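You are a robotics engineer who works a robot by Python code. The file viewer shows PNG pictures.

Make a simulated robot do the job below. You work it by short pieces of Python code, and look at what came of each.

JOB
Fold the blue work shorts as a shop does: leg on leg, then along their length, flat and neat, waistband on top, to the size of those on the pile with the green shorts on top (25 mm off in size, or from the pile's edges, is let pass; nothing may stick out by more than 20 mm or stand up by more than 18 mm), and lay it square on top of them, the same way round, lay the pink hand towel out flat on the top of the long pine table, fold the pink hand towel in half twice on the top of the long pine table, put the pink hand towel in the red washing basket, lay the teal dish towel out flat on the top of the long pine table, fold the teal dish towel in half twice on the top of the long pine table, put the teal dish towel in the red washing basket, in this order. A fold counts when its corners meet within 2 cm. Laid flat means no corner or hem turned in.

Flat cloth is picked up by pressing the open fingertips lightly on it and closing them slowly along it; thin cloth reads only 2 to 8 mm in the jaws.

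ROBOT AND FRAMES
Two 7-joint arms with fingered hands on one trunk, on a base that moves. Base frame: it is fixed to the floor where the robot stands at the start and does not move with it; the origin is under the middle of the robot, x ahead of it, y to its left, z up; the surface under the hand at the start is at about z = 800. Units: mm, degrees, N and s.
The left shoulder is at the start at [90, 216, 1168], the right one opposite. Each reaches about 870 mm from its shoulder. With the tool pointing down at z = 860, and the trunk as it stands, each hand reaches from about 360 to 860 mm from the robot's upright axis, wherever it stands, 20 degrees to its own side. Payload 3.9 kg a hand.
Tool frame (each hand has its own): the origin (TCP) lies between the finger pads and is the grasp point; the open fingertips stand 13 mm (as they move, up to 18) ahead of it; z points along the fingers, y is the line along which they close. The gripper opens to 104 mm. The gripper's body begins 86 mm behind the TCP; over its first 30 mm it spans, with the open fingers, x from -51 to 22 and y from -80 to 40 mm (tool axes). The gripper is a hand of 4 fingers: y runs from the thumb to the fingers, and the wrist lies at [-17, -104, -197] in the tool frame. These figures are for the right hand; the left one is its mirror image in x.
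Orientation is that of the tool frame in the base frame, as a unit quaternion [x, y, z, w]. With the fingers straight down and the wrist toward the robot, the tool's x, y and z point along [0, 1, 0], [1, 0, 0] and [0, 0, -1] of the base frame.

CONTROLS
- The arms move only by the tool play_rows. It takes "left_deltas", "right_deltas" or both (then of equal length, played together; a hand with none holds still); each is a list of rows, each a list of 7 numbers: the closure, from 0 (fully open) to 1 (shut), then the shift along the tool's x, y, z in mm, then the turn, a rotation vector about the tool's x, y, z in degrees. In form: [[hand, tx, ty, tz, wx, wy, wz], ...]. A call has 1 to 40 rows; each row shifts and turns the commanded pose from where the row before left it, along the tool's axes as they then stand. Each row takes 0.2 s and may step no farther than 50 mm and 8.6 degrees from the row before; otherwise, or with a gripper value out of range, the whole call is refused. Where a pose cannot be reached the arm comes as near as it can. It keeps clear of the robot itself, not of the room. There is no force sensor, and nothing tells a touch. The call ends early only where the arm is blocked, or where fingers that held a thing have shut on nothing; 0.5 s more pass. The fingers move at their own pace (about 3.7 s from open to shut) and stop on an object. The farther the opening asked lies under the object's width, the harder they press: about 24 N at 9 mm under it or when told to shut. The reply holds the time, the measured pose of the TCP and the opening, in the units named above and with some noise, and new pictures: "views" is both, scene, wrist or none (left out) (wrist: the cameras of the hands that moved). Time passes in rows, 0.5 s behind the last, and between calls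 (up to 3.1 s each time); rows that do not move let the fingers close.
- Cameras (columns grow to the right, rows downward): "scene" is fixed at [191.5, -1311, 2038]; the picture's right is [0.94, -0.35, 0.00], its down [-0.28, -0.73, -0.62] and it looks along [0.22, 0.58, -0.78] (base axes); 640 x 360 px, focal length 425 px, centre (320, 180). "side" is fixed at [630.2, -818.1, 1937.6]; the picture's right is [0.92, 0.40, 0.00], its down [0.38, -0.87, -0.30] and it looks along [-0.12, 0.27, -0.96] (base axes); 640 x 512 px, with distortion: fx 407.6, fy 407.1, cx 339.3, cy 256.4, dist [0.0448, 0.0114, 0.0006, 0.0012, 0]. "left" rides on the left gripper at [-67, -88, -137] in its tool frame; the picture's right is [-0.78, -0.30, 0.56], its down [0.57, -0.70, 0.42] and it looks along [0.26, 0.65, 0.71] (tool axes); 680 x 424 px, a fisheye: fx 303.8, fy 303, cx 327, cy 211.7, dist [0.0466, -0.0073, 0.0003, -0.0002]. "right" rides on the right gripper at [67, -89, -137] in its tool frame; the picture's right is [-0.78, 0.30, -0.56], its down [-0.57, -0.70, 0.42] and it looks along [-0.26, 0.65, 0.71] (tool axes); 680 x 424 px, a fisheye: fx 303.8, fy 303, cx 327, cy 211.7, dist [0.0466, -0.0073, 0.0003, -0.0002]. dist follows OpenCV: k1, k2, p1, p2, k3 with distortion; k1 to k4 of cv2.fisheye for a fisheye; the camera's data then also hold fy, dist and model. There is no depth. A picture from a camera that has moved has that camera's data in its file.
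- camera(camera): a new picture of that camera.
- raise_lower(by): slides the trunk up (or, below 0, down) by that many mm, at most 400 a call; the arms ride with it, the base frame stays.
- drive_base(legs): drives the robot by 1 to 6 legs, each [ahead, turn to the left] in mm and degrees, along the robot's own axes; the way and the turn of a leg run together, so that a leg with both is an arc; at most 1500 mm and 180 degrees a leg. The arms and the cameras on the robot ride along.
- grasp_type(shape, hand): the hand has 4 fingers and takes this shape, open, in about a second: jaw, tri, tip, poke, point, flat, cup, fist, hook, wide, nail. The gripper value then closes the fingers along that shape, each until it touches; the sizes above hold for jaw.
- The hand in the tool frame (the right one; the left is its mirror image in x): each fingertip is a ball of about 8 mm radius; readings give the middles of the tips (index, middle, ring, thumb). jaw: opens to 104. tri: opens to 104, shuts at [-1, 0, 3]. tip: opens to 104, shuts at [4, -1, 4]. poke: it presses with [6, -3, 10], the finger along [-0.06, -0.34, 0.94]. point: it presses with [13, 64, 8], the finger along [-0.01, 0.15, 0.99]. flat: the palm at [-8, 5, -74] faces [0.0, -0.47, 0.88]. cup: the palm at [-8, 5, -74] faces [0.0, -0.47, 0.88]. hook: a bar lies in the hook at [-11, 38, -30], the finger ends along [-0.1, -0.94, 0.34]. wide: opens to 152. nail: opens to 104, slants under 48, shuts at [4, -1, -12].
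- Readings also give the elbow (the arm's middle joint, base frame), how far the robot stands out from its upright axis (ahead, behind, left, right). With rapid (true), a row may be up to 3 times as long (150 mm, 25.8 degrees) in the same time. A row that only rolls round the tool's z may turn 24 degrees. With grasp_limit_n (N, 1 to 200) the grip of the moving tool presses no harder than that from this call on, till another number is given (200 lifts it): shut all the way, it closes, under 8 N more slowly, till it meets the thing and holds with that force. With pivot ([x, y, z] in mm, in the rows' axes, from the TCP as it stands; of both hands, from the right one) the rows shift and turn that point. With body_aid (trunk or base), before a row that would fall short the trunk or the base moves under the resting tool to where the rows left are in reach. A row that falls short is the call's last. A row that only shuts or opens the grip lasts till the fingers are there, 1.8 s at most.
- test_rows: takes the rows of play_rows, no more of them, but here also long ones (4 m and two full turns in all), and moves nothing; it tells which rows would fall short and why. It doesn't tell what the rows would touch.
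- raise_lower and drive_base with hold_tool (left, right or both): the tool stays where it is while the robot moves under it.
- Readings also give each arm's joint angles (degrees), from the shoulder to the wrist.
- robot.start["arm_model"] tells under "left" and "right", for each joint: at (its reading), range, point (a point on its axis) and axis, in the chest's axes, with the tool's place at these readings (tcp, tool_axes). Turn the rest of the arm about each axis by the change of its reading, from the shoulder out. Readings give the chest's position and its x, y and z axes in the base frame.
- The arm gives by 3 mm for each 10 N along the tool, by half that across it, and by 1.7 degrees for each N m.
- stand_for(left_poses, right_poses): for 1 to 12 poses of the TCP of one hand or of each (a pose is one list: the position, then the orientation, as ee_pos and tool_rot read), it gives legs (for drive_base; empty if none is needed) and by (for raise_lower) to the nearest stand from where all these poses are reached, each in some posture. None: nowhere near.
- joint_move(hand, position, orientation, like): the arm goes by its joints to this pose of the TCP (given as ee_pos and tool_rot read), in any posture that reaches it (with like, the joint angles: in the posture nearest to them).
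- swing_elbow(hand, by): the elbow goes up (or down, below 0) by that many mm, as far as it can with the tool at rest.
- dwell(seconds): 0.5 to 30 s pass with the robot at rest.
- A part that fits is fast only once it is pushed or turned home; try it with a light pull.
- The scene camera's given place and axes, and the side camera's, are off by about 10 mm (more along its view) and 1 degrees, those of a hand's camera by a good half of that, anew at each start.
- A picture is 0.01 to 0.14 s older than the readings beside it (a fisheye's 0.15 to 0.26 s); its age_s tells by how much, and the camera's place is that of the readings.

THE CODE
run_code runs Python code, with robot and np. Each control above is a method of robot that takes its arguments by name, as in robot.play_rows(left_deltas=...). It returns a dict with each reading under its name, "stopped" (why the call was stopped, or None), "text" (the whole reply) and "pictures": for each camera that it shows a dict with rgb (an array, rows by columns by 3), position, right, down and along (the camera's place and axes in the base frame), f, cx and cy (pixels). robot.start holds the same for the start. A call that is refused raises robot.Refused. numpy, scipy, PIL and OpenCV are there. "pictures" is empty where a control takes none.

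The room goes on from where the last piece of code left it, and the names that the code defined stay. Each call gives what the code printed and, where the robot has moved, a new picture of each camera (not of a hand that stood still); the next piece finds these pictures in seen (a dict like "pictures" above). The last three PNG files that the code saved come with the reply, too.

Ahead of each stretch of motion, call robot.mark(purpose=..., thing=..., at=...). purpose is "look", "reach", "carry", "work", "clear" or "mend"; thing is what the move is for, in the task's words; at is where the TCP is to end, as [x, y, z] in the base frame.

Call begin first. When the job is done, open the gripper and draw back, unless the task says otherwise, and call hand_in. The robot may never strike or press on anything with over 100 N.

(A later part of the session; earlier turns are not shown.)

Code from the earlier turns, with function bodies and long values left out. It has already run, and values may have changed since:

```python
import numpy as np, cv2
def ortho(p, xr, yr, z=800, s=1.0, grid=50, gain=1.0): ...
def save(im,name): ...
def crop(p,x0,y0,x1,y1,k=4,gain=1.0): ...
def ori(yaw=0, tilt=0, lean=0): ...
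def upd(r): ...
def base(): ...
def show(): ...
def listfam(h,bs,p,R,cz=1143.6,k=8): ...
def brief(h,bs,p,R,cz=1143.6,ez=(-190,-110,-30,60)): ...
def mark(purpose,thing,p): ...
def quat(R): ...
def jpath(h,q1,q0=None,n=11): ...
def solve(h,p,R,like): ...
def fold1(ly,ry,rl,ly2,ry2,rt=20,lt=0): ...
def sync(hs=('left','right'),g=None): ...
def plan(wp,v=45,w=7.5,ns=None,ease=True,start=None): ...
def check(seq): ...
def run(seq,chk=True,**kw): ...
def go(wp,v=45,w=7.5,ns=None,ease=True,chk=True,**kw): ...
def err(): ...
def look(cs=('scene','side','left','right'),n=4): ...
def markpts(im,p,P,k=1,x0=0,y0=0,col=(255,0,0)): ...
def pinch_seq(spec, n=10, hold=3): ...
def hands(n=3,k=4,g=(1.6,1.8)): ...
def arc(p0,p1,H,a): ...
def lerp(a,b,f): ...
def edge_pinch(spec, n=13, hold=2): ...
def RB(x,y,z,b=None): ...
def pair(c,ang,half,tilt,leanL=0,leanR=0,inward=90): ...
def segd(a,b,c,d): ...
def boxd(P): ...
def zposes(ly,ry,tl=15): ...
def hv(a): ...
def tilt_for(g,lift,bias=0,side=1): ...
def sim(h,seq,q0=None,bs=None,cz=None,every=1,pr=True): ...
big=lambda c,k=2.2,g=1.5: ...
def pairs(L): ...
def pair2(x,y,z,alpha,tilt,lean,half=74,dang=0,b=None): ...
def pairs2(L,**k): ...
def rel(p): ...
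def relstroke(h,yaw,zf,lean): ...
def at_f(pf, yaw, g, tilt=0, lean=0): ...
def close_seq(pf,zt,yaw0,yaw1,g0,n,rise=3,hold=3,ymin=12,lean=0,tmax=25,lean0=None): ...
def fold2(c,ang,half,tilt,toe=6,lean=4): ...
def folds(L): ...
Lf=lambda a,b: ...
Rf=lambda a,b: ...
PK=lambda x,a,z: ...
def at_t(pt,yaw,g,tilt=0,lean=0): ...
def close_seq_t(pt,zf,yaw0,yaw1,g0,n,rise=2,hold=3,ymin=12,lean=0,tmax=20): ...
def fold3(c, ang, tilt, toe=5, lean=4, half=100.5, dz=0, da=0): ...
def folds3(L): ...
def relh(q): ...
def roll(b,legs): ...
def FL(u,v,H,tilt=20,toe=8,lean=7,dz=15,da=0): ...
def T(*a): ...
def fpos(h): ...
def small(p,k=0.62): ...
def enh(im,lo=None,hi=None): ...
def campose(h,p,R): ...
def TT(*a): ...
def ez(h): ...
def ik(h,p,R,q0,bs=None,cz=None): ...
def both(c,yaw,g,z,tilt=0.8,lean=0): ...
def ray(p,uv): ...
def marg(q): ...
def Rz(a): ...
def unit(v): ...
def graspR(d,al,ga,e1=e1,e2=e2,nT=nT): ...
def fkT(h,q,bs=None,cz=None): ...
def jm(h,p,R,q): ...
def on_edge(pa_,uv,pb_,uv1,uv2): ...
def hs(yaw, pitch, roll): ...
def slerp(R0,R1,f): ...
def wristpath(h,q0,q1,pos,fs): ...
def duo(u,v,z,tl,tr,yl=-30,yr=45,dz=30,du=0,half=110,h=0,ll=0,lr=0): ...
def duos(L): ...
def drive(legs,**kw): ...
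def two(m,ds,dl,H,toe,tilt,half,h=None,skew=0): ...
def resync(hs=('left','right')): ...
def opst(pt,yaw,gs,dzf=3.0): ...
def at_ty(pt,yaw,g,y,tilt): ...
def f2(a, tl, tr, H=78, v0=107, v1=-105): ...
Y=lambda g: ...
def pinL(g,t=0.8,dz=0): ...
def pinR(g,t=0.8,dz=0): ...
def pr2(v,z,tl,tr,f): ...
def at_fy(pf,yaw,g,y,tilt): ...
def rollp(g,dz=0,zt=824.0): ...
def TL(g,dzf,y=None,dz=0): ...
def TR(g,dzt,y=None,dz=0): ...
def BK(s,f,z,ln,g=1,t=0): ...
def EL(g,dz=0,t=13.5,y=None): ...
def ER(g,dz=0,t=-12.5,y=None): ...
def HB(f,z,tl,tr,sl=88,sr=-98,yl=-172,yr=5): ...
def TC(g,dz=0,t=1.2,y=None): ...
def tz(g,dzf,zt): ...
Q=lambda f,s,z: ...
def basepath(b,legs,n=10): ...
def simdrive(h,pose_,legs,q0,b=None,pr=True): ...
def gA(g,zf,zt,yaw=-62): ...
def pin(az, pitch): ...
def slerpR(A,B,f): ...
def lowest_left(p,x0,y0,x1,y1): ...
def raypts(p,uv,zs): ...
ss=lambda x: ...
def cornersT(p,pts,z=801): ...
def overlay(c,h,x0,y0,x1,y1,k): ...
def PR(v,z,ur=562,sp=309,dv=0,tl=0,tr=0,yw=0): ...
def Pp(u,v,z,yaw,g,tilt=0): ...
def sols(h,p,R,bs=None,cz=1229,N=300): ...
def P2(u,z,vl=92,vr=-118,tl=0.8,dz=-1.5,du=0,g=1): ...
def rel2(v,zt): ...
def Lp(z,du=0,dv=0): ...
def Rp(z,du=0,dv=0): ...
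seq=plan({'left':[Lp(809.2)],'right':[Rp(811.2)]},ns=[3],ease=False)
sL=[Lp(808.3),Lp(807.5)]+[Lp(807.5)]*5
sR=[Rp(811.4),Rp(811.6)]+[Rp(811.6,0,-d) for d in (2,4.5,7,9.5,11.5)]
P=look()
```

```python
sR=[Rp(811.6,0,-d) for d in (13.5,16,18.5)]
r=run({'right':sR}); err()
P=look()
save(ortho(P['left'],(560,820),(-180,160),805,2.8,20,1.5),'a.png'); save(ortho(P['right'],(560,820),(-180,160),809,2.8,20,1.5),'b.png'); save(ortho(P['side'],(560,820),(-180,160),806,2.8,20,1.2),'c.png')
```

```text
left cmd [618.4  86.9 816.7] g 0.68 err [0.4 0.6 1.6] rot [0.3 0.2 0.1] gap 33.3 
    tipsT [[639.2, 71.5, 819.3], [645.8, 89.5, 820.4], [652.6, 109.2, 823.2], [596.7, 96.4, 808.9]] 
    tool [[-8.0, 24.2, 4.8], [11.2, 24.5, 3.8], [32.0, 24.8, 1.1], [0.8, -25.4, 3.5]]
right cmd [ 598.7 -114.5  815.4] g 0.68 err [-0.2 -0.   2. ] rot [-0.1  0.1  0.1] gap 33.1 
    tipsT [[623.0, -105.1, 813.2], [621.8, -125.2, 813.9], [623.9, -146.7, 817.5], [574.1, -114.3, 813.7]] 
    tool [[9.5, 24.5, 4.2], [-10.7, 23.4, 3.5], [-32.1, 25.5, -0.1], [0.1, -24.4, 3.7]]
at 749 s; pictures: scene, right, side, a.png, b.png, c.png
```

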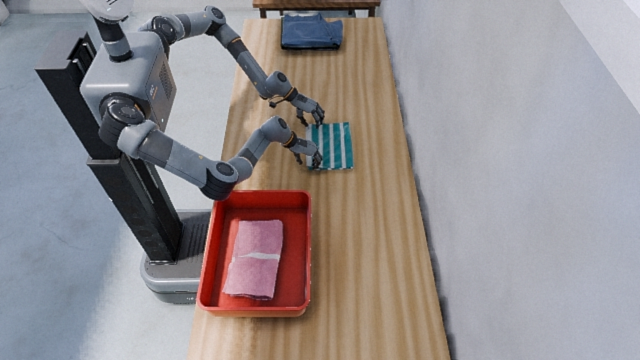

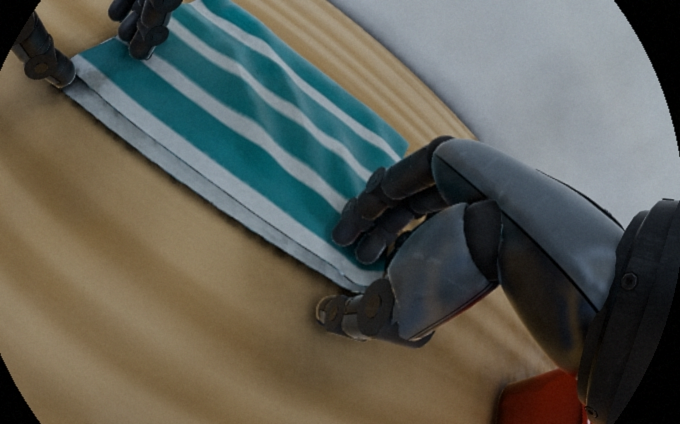

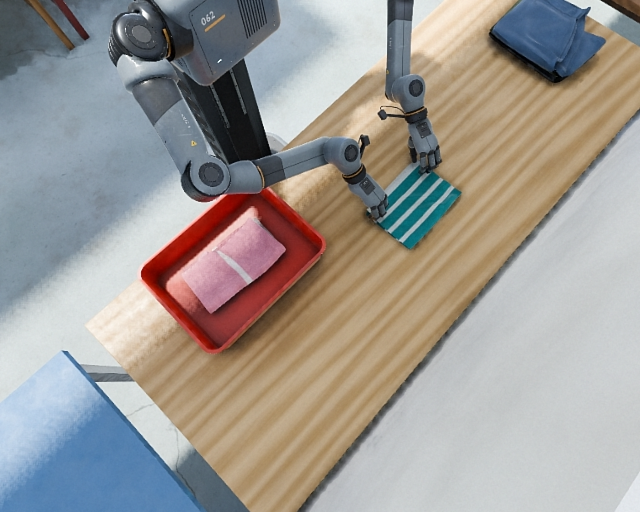

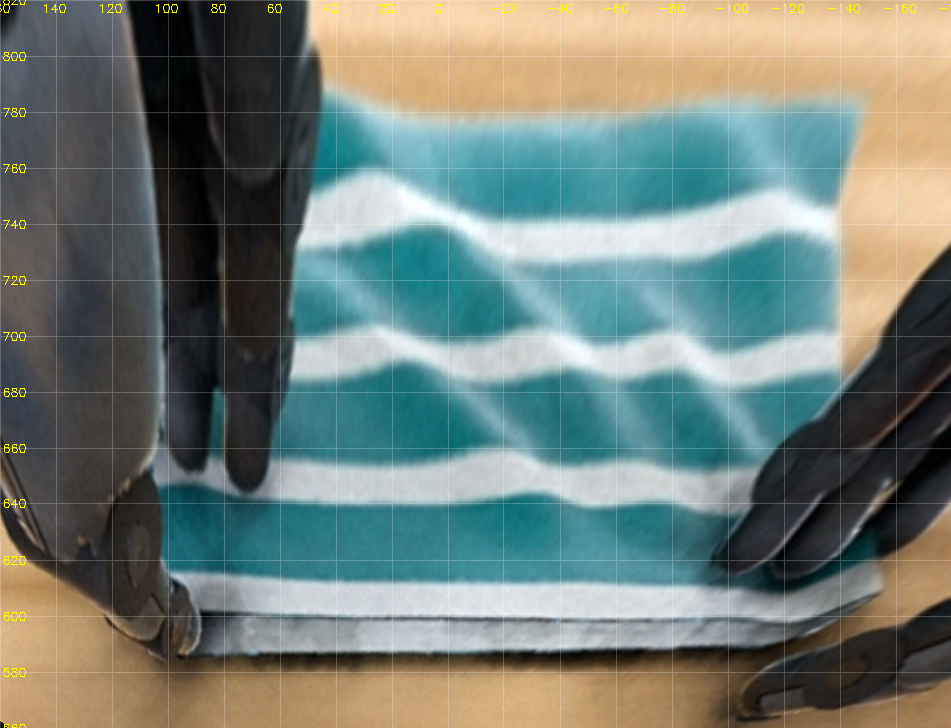

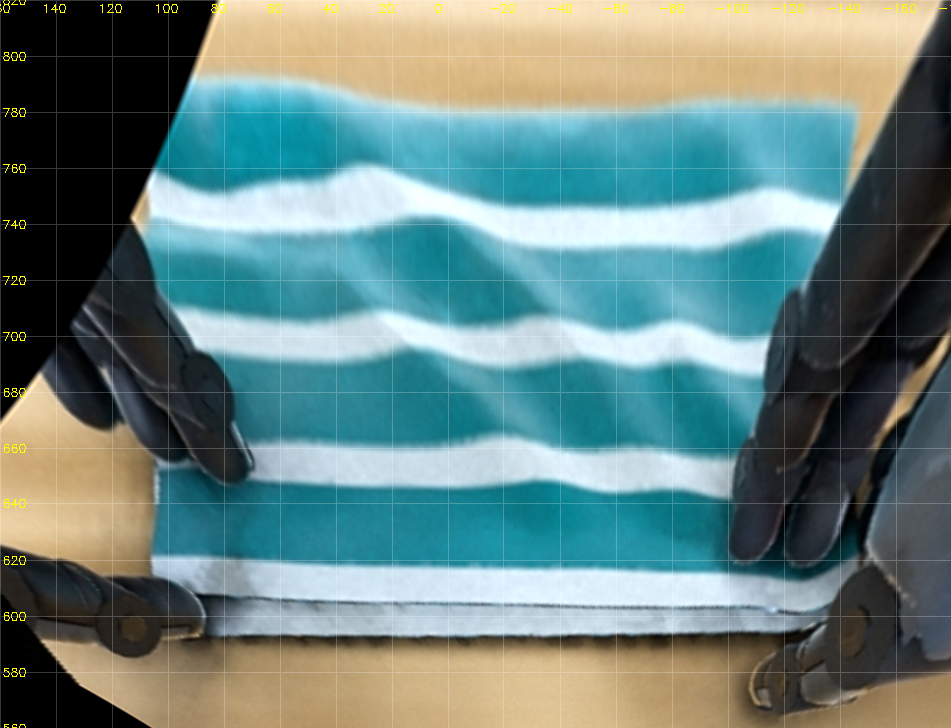

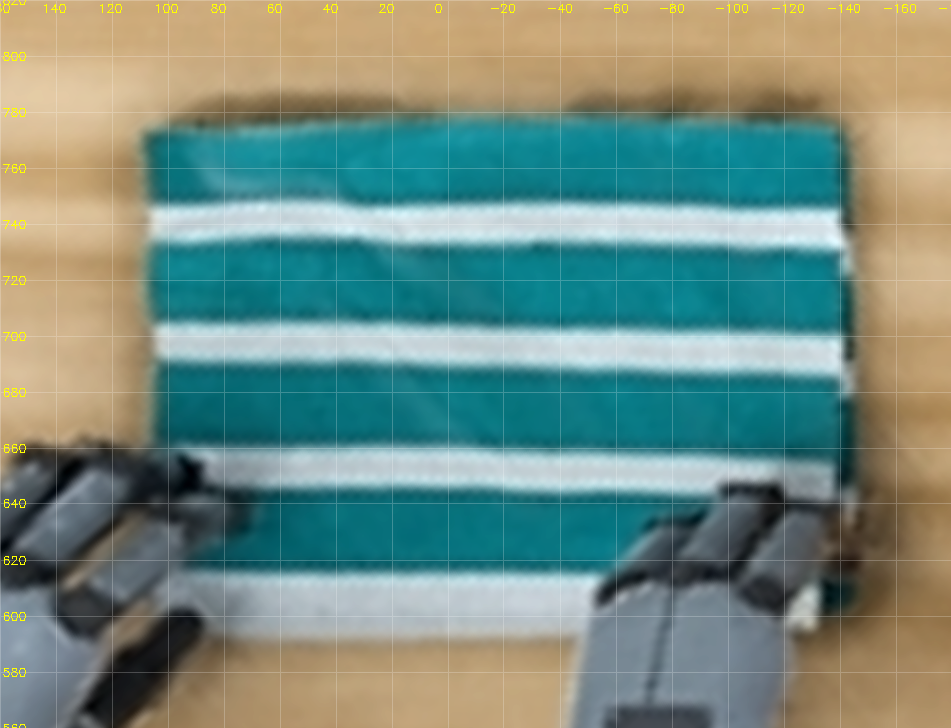

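```python
mark('clear','teal dish towel',(605,-122,872))
sR=[Rp(815,0,-18.5),Rp(822,0,-18.5),Rp(835,0,-19)]; sL=[Lp(807.5),Lp(812),Lp(824)]
s2=plan({'left':[Pp(608,90,872,0,0.68,3)],'right':[Pp(605,-122,872,0,0.68,3)]},ns=[4],ease=False,start={'left':sL[-1],'right':sR[-1]})
r=run({'left':sL+s2['left'],'right':sR+s2['right']}); upd(robot.dwell(seconds=1.0)); show()
P=look(); PD=P
save(ortho(P['left'],(560,820),(-180,160),805,2.8,20,1.5),'a.png'); save(ortho(P['right'],(560,820),(-180,160),809,2.8,20,1.5),'b.png'); save(ortho(P['side'],(560,820),(-180,160),806,2.8,20,1.2),'c.png')
```

```text
t 752.2 stopped None base [  24.2 -126.9   -0.2] chest z 1231.1
left [608.4  89.9 871.2] ypr [ 0.   2.8 -0.2] gap 33.6 q [50.0, 72.0, -81.0, 113.0, 23.0, -49.0, 84.0] elb [ 263.  337. 1188.]
   tips [[-8.0, 24.2, 4.8], [11.2, 24.5, 3.8], [32.0, 24.8, 1.1], [-0.4, -26.2, 2.7]]
right [ 605.2 -121.7  872.9] ypr [-0.1  3.1  0. ] gap 33.6 q [61.0, 37.0, -86.0, 102.0, 23.0, -71.0, 94.0] elb [ 360. -455. 1136.]
   tips [[9.5, 24.5, 4.2], [-10.7, 23.4, 3.5], [-32.1, 25.5, -0.1], [0.1, -24.4, 3.7]]
at 752 s; pictures: scene, right, left, side, a.png, b.png, c.png
```

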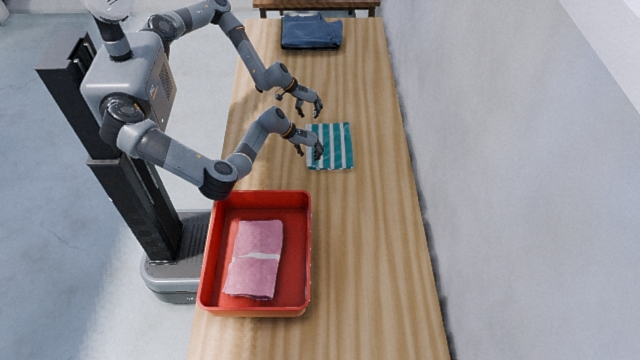

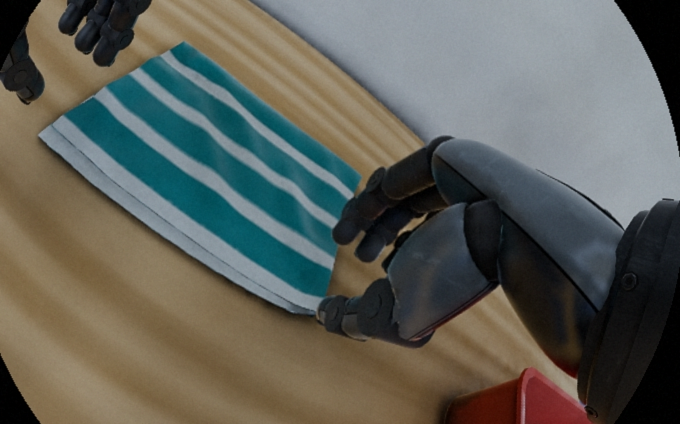

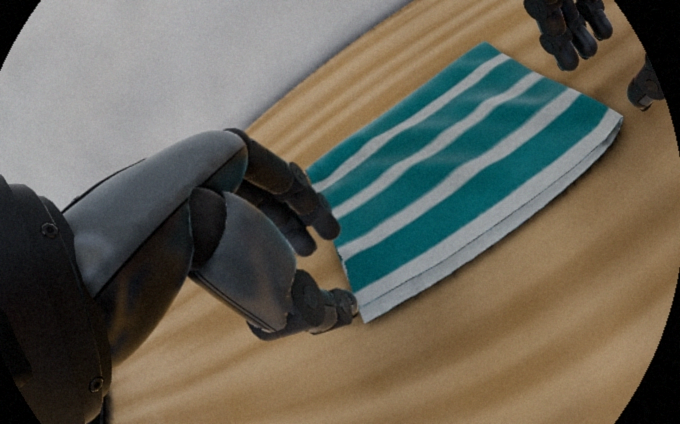

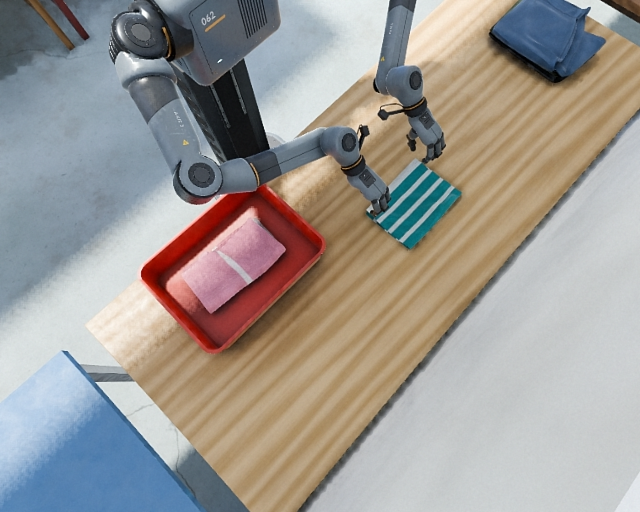

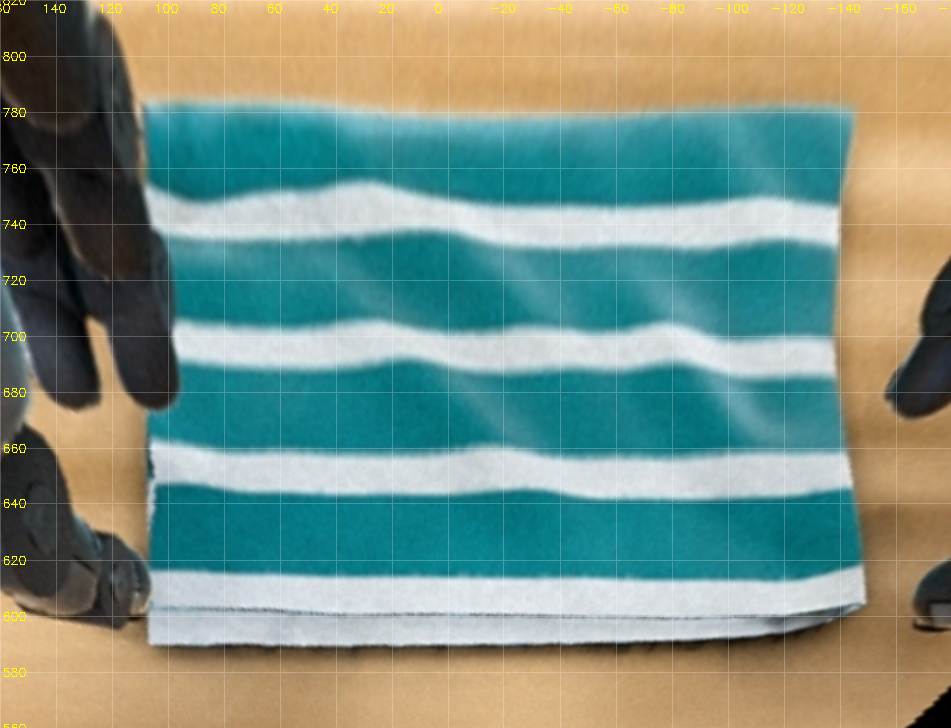

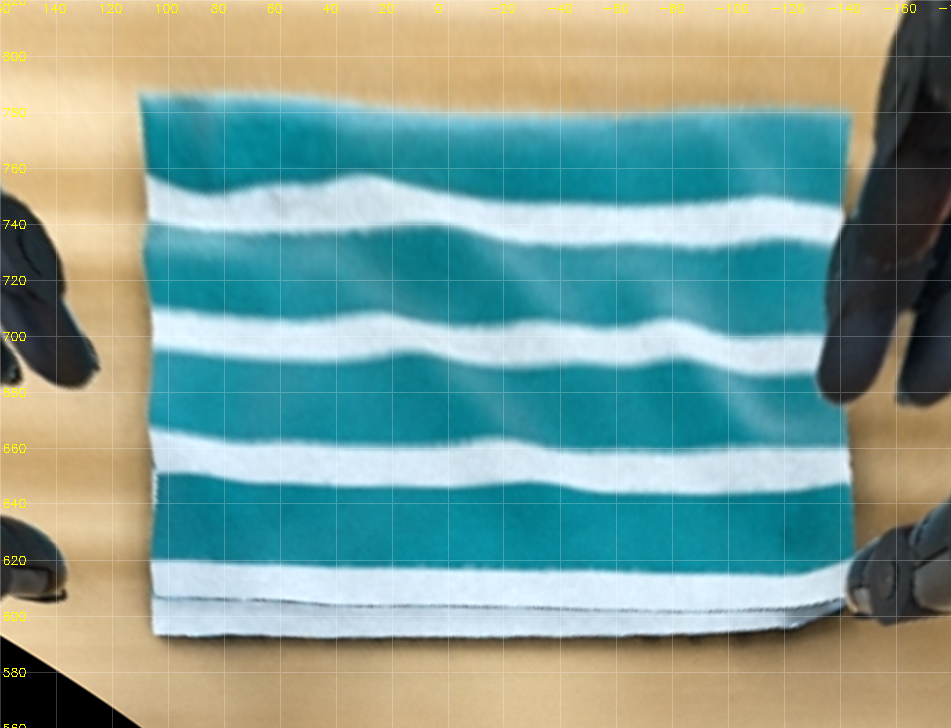

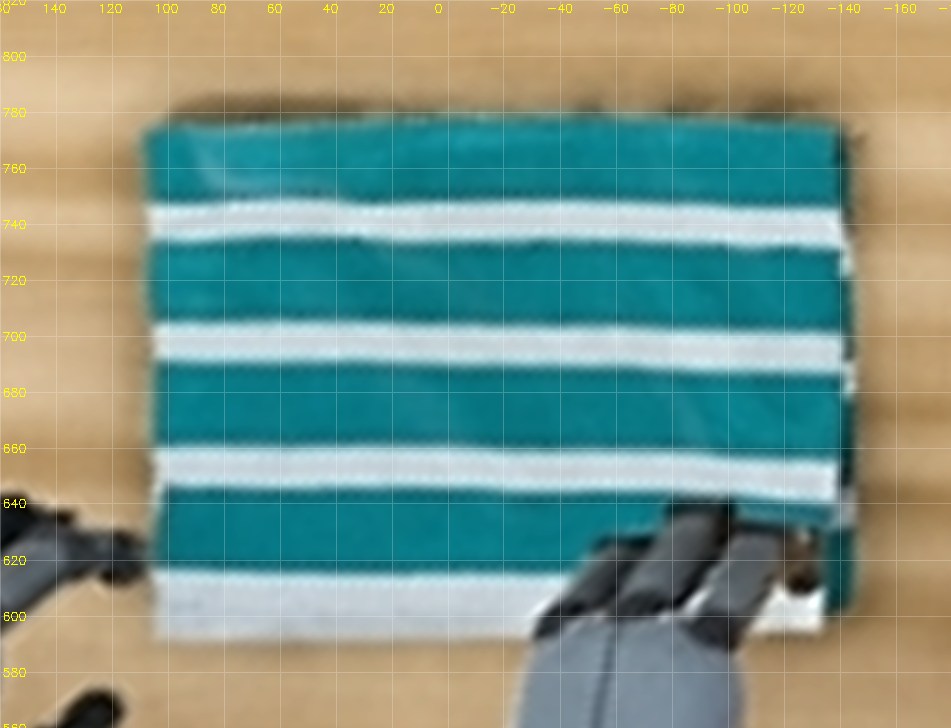

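```python
save(ortho(P['side'],(250,650),(-760,-270),835,2.0,20,1.2),'a.png'); save(ortho(P['scene'],(250,650),(-760,-270),835,2.0,20,1.2),'b.png')
def PP(c,yaw,z,sp=208,tilt=8,g=1,dz=0):
    n=Rz(yaw)@[0,1,0]; c=np.array([c[0],c[1],z],float)
    return (c+n*sp/2,ori(yaw,tilt,0),g),(c-n*sp/2+[0,0,dz],ori(yaw,tilt,0),g)
b0=base()
for th in (-40,-47,-55):
    bs=np.array([b0[0],b0[1],th]); 
    W0=[PP((626,-14),0,816),PP((640,-14),0,950),PP((640,-14),0,1085)]
    s0=plan({'left':[w[0] for w in W0],'right':[w[1] for w in W0]},ns=[3,6,6],ease=False)
    q={h:sim(h,s0[h],pr=False)[-1][0] for h in s0}
    Rr=Rz(th-b0[2]); st={h:(np.r_[b0[:2],0]+Rr@(s0[h][-1][0]-np.r_[b0[:2],0]),Rr@s0[h][-1][1],1) for h in s0}
    W1=[PP((540,-520),0,1075),PP((545,-525),0,1000),PP((460,-525),0,920),PP((385,-525),0,855)]
    s1=plan({'left':[w[0] for w in W1],'right':[w[1] for w in W1]},ns=[8,3,4,4],ease=False,start=st)
    print('turn',th,{h:st[h][0].round() for h in st})
    for h in s1: sim(h,s1[h],q0=q[h],bs=bs,every=4)
```

```text
turn -40 {'left': array([ 636., -354., 1085.]), 'right': array([ 503., -514., 1085.])}
0 [ 615. -366. 1085.] e 0.0 [70, 80, -71, 125, 47, -67, 79] el [ 508.   74. 1274.] wr [ 517. -277. 1265.] box 353.0
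4 [ 555. -402. 1081.] e 0.0 [76, 62, -74, 124, 45, -94, 103] el [ 524.  -13. 1256.] wr [ 433. -352. 1261.] box 328.0
8 [ 541. -418. 1059.] e 0.0 [77, 51, -76, 116, 47, -106, 117] el [ 520.  -67. 1240.] wr [ 410. -402. 1239.] box 342.0
12 [ 512. -421.  958.] e 0.0 [70, 45, -85, 114, 38, -103, 125] el [ 512.  -83. 1192.] wr [ 382. -404. 1138.] box 322.0
16 [ 421. -421.  886.] e 0.0 [65, 32, -92, 113, 32, -108, 137] el [ 484. -122. 1141.] wr [ 290. -404. 1066.] box 252.0
18 [ 385. -421.  855.] e 0.0 [63, 26, -95, 110, 31, -110, 141] el [ 466. -138. 1119.] wr [ 254. -404. 1035.] box 225.0
0 [ 510. -536. 1085.] e 0.0 [76, 46, -70, 107, 43, -76, 77] el [  73. -616. 1230.] wr [ 393. -475. 1265.] box 376.0
4 [ 530. -602. 1081.] e 0.0 [75, 51, -68, 96, 58, -54, 45] el [  51. -625. 1235.] wr [ 400. -585. 1261.] box 452.0
8 [ 542. -626. 1059.] e 0.0 [75, 49, -68, 86, 76, -46, 16] el [  60. -622. 1230.] wr [ 411. -643. 1239.] box 499.0
12 [ 512. -629.  958.] e 0.0 [65, 50, -72, 89, 66, -37, 19] el [  33. -625. 1187.] wr [ 382. -646. 1138.] box 479.0
16 [ 421. -629.  886.] e 0.0 [52, 61, -72, 102, 53, -29, 25] el [ -47. -632. 1163.] wr [ 290. -646. 1066.] box 420.0
18 [ 385. -629.  855.] e 0.0 [45, 64, -72, 104, 48, -25, 27] el [ -76. -628. 1154.] wr [ 254. -646. 1035.] box 400.0
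turn -47 {'left': array([ 604., -427., 1085.]), 'right': array([ 452., -570., 1085.])}
0 [ 590. -424. 1085.] e 0.0 [70, 82, -71, 126, 47, -66, 79] el [ 526.   25. 1278.] wr [ 502. -325. 1265.] box 352.0
4 [ 550. -417. 1081.] e 0.0 [73, 72, -73, 129, 46, -93, 104] el [ 535.  -26. 1265.] wr [ 430. -361. 1261.] box 319.0
8 [ 541. -417. 1059.] e 0.0 [74, 62, -75, 124, 48, -107, 120] el [ 535.  -72. 1247.] wr [ 410. -400. 1239.] box 333.0
12 [ 512. -421.  958.] e 0.0 [67, 55, -84, 121, 38, -104, 128] el [ 528.  -91. 1198.] wr [ 382. -404. 1138.] box 317.0
16 [ 421. -421.  886.] e 0.0 [62, 41, -91, 119, 33, -110, 141] el [ 502. -136. 1144.] wr [ 290. -404. 1066.] box 254.0
18 [ 385. -421.  855.] e 0.0 [62, 35, -95, 116, 32, -111, 146] el [ 486. -158. 1127.] wr [ 254. -404. 1035.] box 231.0
0 [ 469. -580. 1085.] e 0.0 [78, 43, -71, 106, 43, -76, 77] el [  27. -613. 1230.] wr [ 359. -507. 1265.] box 376.0
4 [ 522. -611. 1081.] e 0.0 [79, 41, -70, 89, 58, -54, 44] el [  41. -608. 1233.] wr [ 392. -588. 1261.] box 458.0
8 [ 542. -626. 1059.] e 0.0 [79, 36, -68, 76, 78, -46, 10] el [  62. -598. 1228.] wr [ 412. -643. 1239.] box 512.0
12 [ 512. -629.  958.] e 0.0 [70, 38, -73, 80, 70, -37, 13] el [  34. -603. 1182.] wr [ 382. -646. 1138.] box 493.0
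16 [ 421. -629.  886.] e 0.0 [57, 50, -74, 95, 58, -30, 19] el [ -49. -616. 1153.] wr [ 290. -646. 1066.] box 432.0
18 [ 385. -629.  855.] e 0.0 [52, 54, -75, 98, 53, -27, 20] el [ -80. -614. 1142.] wr [ 254. -646. 1035.] box 411.0
turn -55 {'left': array([ 556., -505., 1085.]), 'right': array([ 386., -625., 1085.])}
0 [ 552. -486. 1085.] e 0.0 [69, 85, -71, 127, 48, -65, 79] el [ 540.  -32. 1282.] wr [ 477. -377. 1265.] box 350.0
4 [ 542. -430. 1081.] e 0.0 [69, 84, -71, 135, 47, -90, 105] el [ 541.  -37. 1281.] wr [ 425. -368. 1261.] box 305.0
8 [ 541. -417. 1059.] e 0.0 [70, 76, -73, 131, 51, -107, 123] el [ 545.  -76. 1262.] wr [ 410. -400. 1239.] box 317.0
12 [ 512. -421.  958.] e 0.0 [63, 67, -82, 128, 39, -104, 132] el [ 543. -101. 1212.] wr [ 382. -404. 1138.] box 302.0
16 [ 421. -421.  886.] e 0.0 [59, 51, -91, 125, 34, -111, 146] el [ 520. -155. 1156.] wr [ 290. -404. 1066.] box 250.0
18 [ 385. -421.  855.] e 0.0 [61, 44, -97, 123, 35, -111, 153] el [ 505. -185. 1145.] wr [ 254. -404. 1035.] box 230.0
0 [ 417. -625. 1085.] e 0.0 [79, 40, -71, 104, 43, -76, 77] el [ -26. -605. 1230.] wr [ 317. -539. 1265.] box 375.0
4 [ 511. -624. 1081.] e 0.0 [83, 29, -71, 81, 59, -53, 42] el [  31. -583. 1235.] wr [ 382. -594. 1261.] box 458.0
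8 [ 543. -625. 1059.] e 0.0 [84, 20, -68, 62, 82, -47, 2] el [  69. -560. 1229.] wr [ 412. -642. 1239.] box 514.0
12 [ 512. -629.  958.] e 0.0 [74, 23, -73, 67, 76, -38, 4] el [  40. -570. 1180.] wr [ 382. -646. 1138.] box 500.0
16 [ 421. -629.  886.] e 0.0 [62, 38, -76, 86, 64, -32, 12] el [ -49. -593. 1146.] wr [ 290. -646. 1066.] box 448.0
18 [ 385. -629.  855.] e 0.0 [58, 42, -77, 90, 60, -29, 13] el [ -80. -593. 1133.] wr [ 254. -646. 1035.] box 427.0
at 752 s; pictures: a.png, b.png
```

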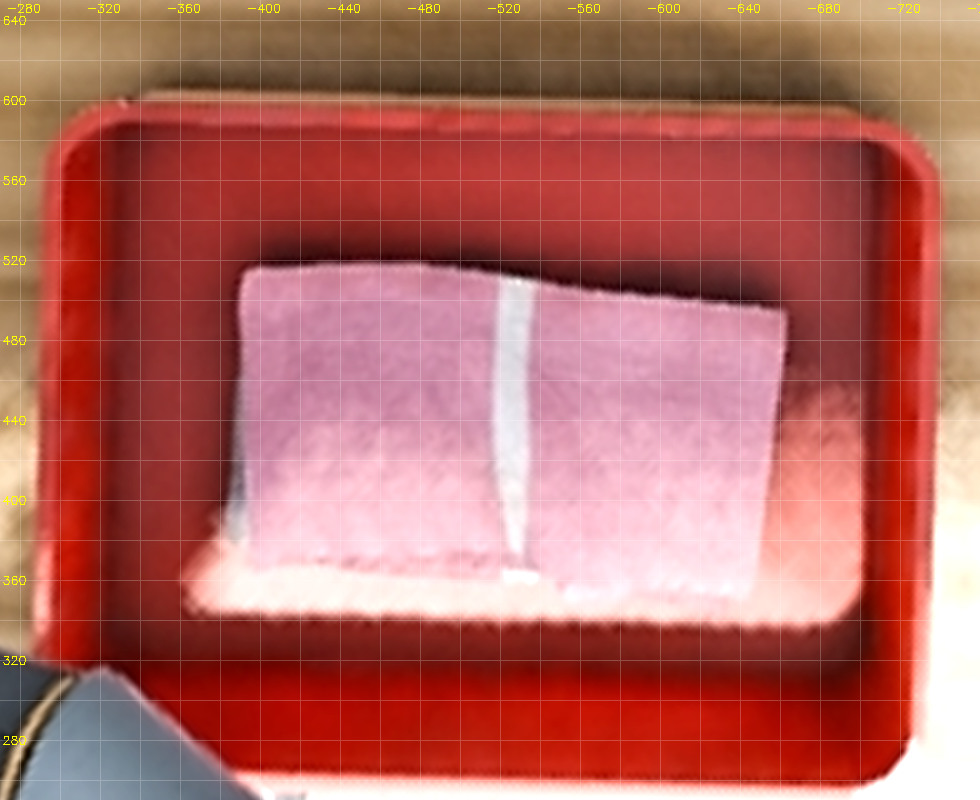

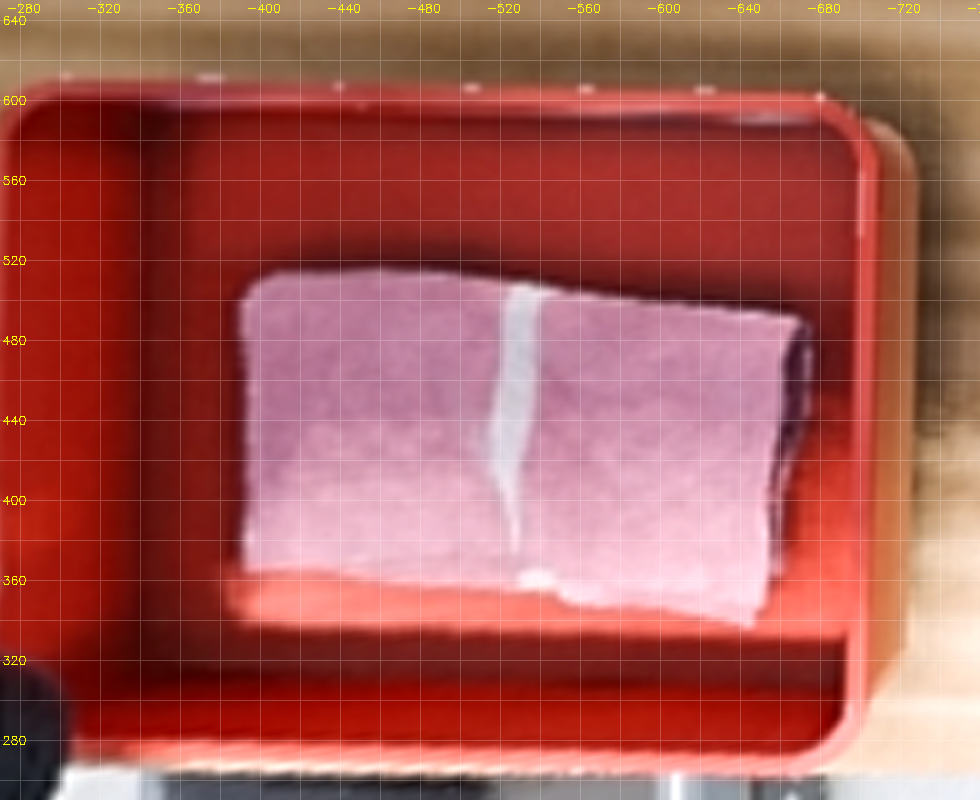

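```python
P=look(('side','scene'),8)
save(crop(P['side'],170,205,300,325,8,1.0),'a.png'); save(crop(P['scene'],210,210,300,310,9,1.1),'b.png')
for th in (-30,-37,-45):
    bs=np.array([b0[0],b0[1],th])
    for h,w in zip(('left','right'),PP((392,-525),-5,850)):
        S=sols(h,w[0],w[1],bs=bs,N=150); S=[s for s in S if s[0][5]<0]
        print(th,h,len(S))
        for i in np.unique(np.linspace(0,len(S)-1,4).astype(int)) if S else []: print('    ',S[i][0].round().astype(int).tolist(),S[i][1].round())
```

```text
-30 left 30
     [11, -8, -55, 88, -41, -93, 79] [222. -61. 954.]
     [0, -19, -47, 86, -56, -84, 70] [156. -77. 963.]
     [33, 8, -72, 94, -11, -105, 100] [343. -56. 990.]
     [110, 5, -126, 106, 63, -71, 159] [ 390. -207. 1305.]
-30 right 64
     [5, 2, 7, 109, 24, -74, -29] [  13. -393.  944.]
     [8, 60, -32, 112, 40, -39, 20] [ -94. -594. 1077.]
     [100, -17, 138, 98, -35, -71, -110] [ 284. -356. 1231.]
     [96, 70, -140, 94, -81, -10, -168] [  56. -637. 1311.]
-37 left 32
     [7, -5, -50, 94, -43, -94, 78] [224. -63. 947.]
     [-3, -16, -43, 91, -57, -85, 70] [161. -77. 957.]
     [-5, -19, -41, 91, -59, -83, 69] [147. -81. 961.]
     [89, 23, -115, 111, 48, -90, 152] [ 463. -177. 1231.]
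-37 right 47
     [9, 6, -3, 104, 25, -71, -25] [  -7. -413.  949.]
     [10, 29, -19, 105, 36, -58, -6] [ -69. -499.  981.]
     [64, 71, -102, 103, 8, -13, 82] [ -42. -645. 1219.]
     [97, 58, -137, 89, -90, -8, -155] [  52. -626. 1308.]
-45 left 40
     [4, 0, -46, 100, -42, -98, 80] [246. -62. 942.]
     [-9, -17, -36, 97, -61, -83, 68] [149. -81. 957.]
     [-10, -19, -36, 97, -62, -82, 68] [141. -84. 961.]
     [99, 26, -126, 118, 55, -82, 164] [ 452. -234. 1287.]
-45 right 48
     [16, 0, -7, 96, 23, -70, -28] [   0. -402.  958.]
     [19, -18, 9, 94, 10, -76, -43] [  61. -347.  976.]
     [65, 60, -97, 99, 28, -17, 59] [ -58. -631. 1194.]
     [102, 41, -140, 81, -100, -10, -135] [  66. -595. 1315.]
at 752 s; pictures: a.png, b.png
```

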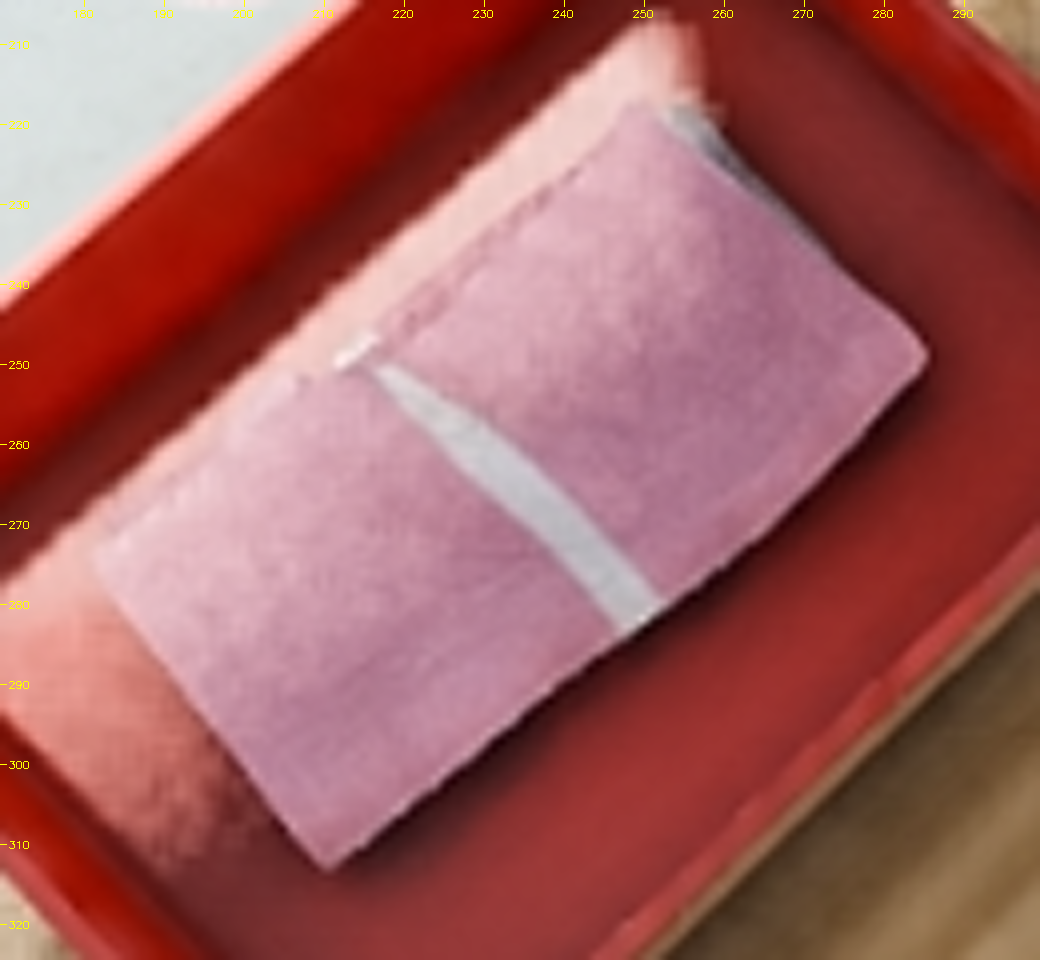

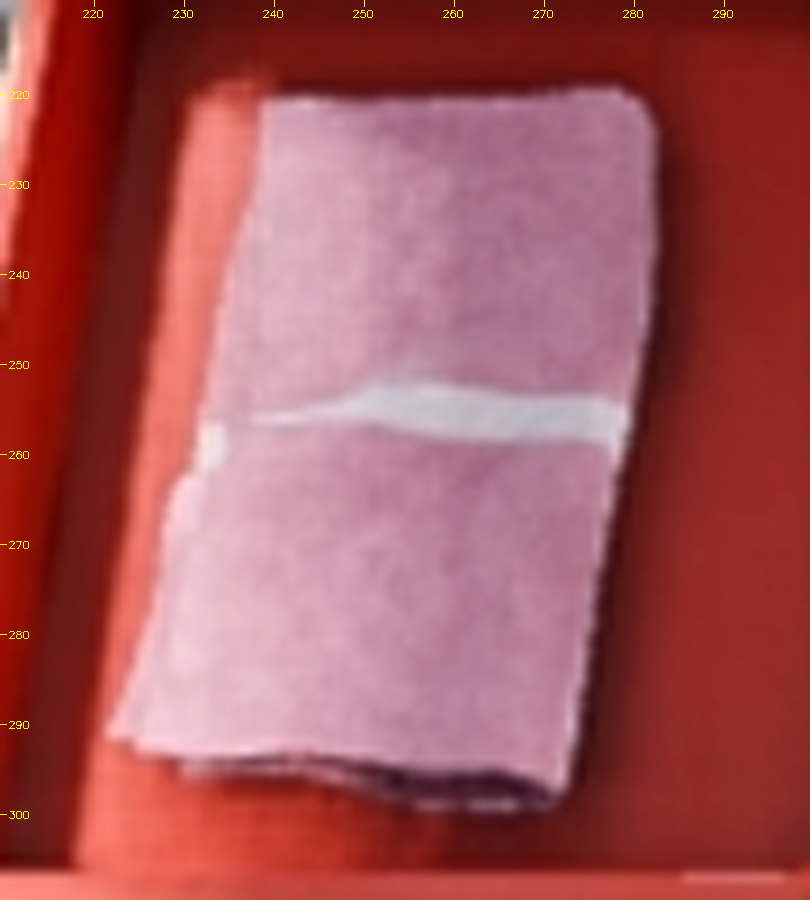

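```python
def fam6(h,p,R,bs,cz):
    S=[s for s in sols(h,p,R,bs=bs,cz=cz,N=200) if s[0][5]<0 and s[1][2]>1000]
    if not S: return None
    z=np.array([s[1][2] for s in S]); q6=np.array([s[0][5] for s in S]); q7=np.array([s[0][6] for s in S])
    return len(S),int(z.min()),int(z.max()),int(q6.min()),int(q7.max())
for legs in ([[0,-35]],[[-90,-35]],[[-120,30],[60,-62]],[[-160,45],[120,-72]],[[-200,60],[160,-80]]):
    bs=roll(base(),legs); bs=bs[-1] if np.ndim(bs)>1 else bs
    print(legs,np.round(bs))
    for cz,tilt,yw in ((1231,3,-5),(1231,0,-20),(1310,3,-5),(1310,0,-15)):
        print('   ',cz,tilt,yw,[fam6('left',np.array(p,float),ori(yw,tilt,0),np.array(bs,float),cz) for p in ((400,-421,850),(555,-435,1010))])
```

```text
[  24.2 -126.9  -35.2] column u -77
Traceback (most recent call last):
  File "code393", line 8, in <module>
    print(legs,np.round(bs))
               ~~~~~~~~^^^^
TypeError: loop of ufunc does not support argument 0 of type NoneType which has no callable rint method
at 752 s; pictures: none, as the robot has not moved
```

```python
def endpose(b,legs):
    b=np.array(b,float)
    for d,a in legs:
        for k in range(50):
            b[2]+=a/100; b[:2]+=d/50*np.array([np.cos(np.radians(b[2])),np.sin(np.radians(b[2]))]); b[2]+=a/100
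    return b
for legs in ([[0,-35]],[[-90,-35]],[[-120,30],[60,-62]],[[-160,45],[120,-72]],[[-200,60],[160,-80]]):
    bs=endpose(base(),legs)
    print(legs,np.round(bs))
    for cz,tilt,yw in ((1231,3,-5),(1231,0,-20),(1310,3,-5),(1310,0,-15)):
        print('   ',cz,tilt,yw,[fam6('left',np.array(p,float),ori(yw,tilt,0),bs,cz) for p in ((400,-421,850),(555,-435,1010))])
```

```text
[[0, -35]] [  24. -127.  -35.]
    1231 3 -5 [(13, 1028, 1364, -106, 167), (48, 1010, 1449, -108, 131)]
    1231 0 -20 [(14, 1042, 1364, -95, 162), (41, 1005, 1450, -102, 123)]
    1310 3 -5 [(58, 1028, 1356, -96, 167), (44, 1067, 1468, -99, 140)]
    1310 0 -15 [(45, 1025, 1359, -89, 163), (50, 1064, 1475, -95, 135)]
[[-90, -35]] [ -60. -100.  -35.]
    1231 3 -5 [(20, 1004, 1343, -97, 155), (51, 1052, 1404, -96, 116)]
    1231 0 -20 [(22, 1004, 1345, -88, 150), (58, 1047, 1410, -91, 104)]
    1310 3 -5 [(56, 1044, 1342, -86, 156), (53, 1108, 1432, -88, 124)]
    1310 0 -15 [(52, 1040, 1346, -80, 152), (51, 1106, 1436, -84, 116)]
[[-120, 30], [60, -62]] [ -33. -158.  -32.]
    1231 3 -5 [(22, 1012, 1364, -100, 166), (48, 1019, 1434, -102, 125)]
    1231 0 -20 [(17, 1020, 1350, -90, 154), (49, 1016, 1434, -97, 114)]
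    1310 3 -5 [(57, 1027, 1311, -90, 154), (46, 1075, 1458, -93, 135)]
    1310 0 -15 [(59, 1025, 1359, -83, 160), (55, 1075, 1461, -89, 127)]
[[-160, 45], [120, -72]] [  -9. -169.  -27.]
    1231 3 -5 [(18, 1004, 1366, -101, 167), (54, 1017, 1443, -103, 127)]
    1231 0 -20 [(16, 1027, 1370, -91, 165), (61, 1015, 1444, -97, 118)]
    1310 3 -5 [(61, 1027, 1359, -91, 166), (54, 1075, 1468, -94, 137)]
    1310 0 -15 [(35, 1025, 1346, -84, 156), (39, 1073, 1469, -90, 131)]
[[-200, 60], [160, -80]] [  -3. -172.  -20.]
    1231 3 -5 [(21, 1008, 1344, -99, 158), (70, 1031, 1433, -100, 122)]
    1231 0 -20 [(28, 1001, 1371, -90, 167), (45, 1027, 1440, -95, 114)]
    1310 3 -5 [(45, 1033, 1365, -88, 167), (56, 1087, 1461, -92, 134)]
    1310 0 -15 [(58, 1030, 1367, -82, 163), (52, 1086, 1464, -88, 128)]
at 752 s; pictures: none, as the robot has not moved
```

```python
fL=np.array([636,90.,811.2]); fR=np.array([638.5,-118.,811.2])
mark('reach','teal dish towel',(610,-118,813))
up=lambda f,dz:f+[0,0,dz]
seq=plan({'left':[at_f(up(fL,25),0,0.6,6),at_f(up(fL,6),0,0.6,6.2),at_f(fL,0,0.6,6.2)],'right':[at_f(up(fR,25),0,0.6,6),at_f(up(fR,6),0,0.6,5.6),at_f(fR,0,0.6,5.6)]},ns=[3,2,2],ease=False)
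r=run(seq); err()
P=look(('left','right'))
save(crop(P['left'],220,150,480,400,4,1.6),'a.png'); save(crop(P['right'],200,150,460,400,4,1.6),'b.png')
```

```text
left cmd [606.4  90.  811.8] g 0.60 err [ 0.4 -0.3  3.4] rot [ 0.3 -0.1  0.1] gap 40.3 
    tipsT [[635.1, 80.7, 814.4], [635.6, 101.9, 815.0], [635.7, 122.4, 816.5], [577.8, 89.8, 809.7]] 
    tool [[-8.9, 28.1, 3.7], [12.2, 28.6, 3.2], [32.7, 28.9, 1.6], [0.1, -29.4, 2.5]]
right cmd [ 608.9 -118.   812.1] g 0.60 err [0.5 0.  5. ] rot [-0.1 -0.2 -0.2] gap 41.8 
    tipsT [[637.5, -108.8, 816.9], [638.5, -128.8, 816.8], [637.3, -150.4, 820.1], [580.7, -118.9, 811.9]] 
    tool [[9.1, 28.0, 3.0], [-10.9, 29.0, 3.3], [-32.5, 28.0, -0.1], [-0.8, -29.0, 2.3]]
at 754 s; pictures: scene, right, left, side, a.png, b.png
```

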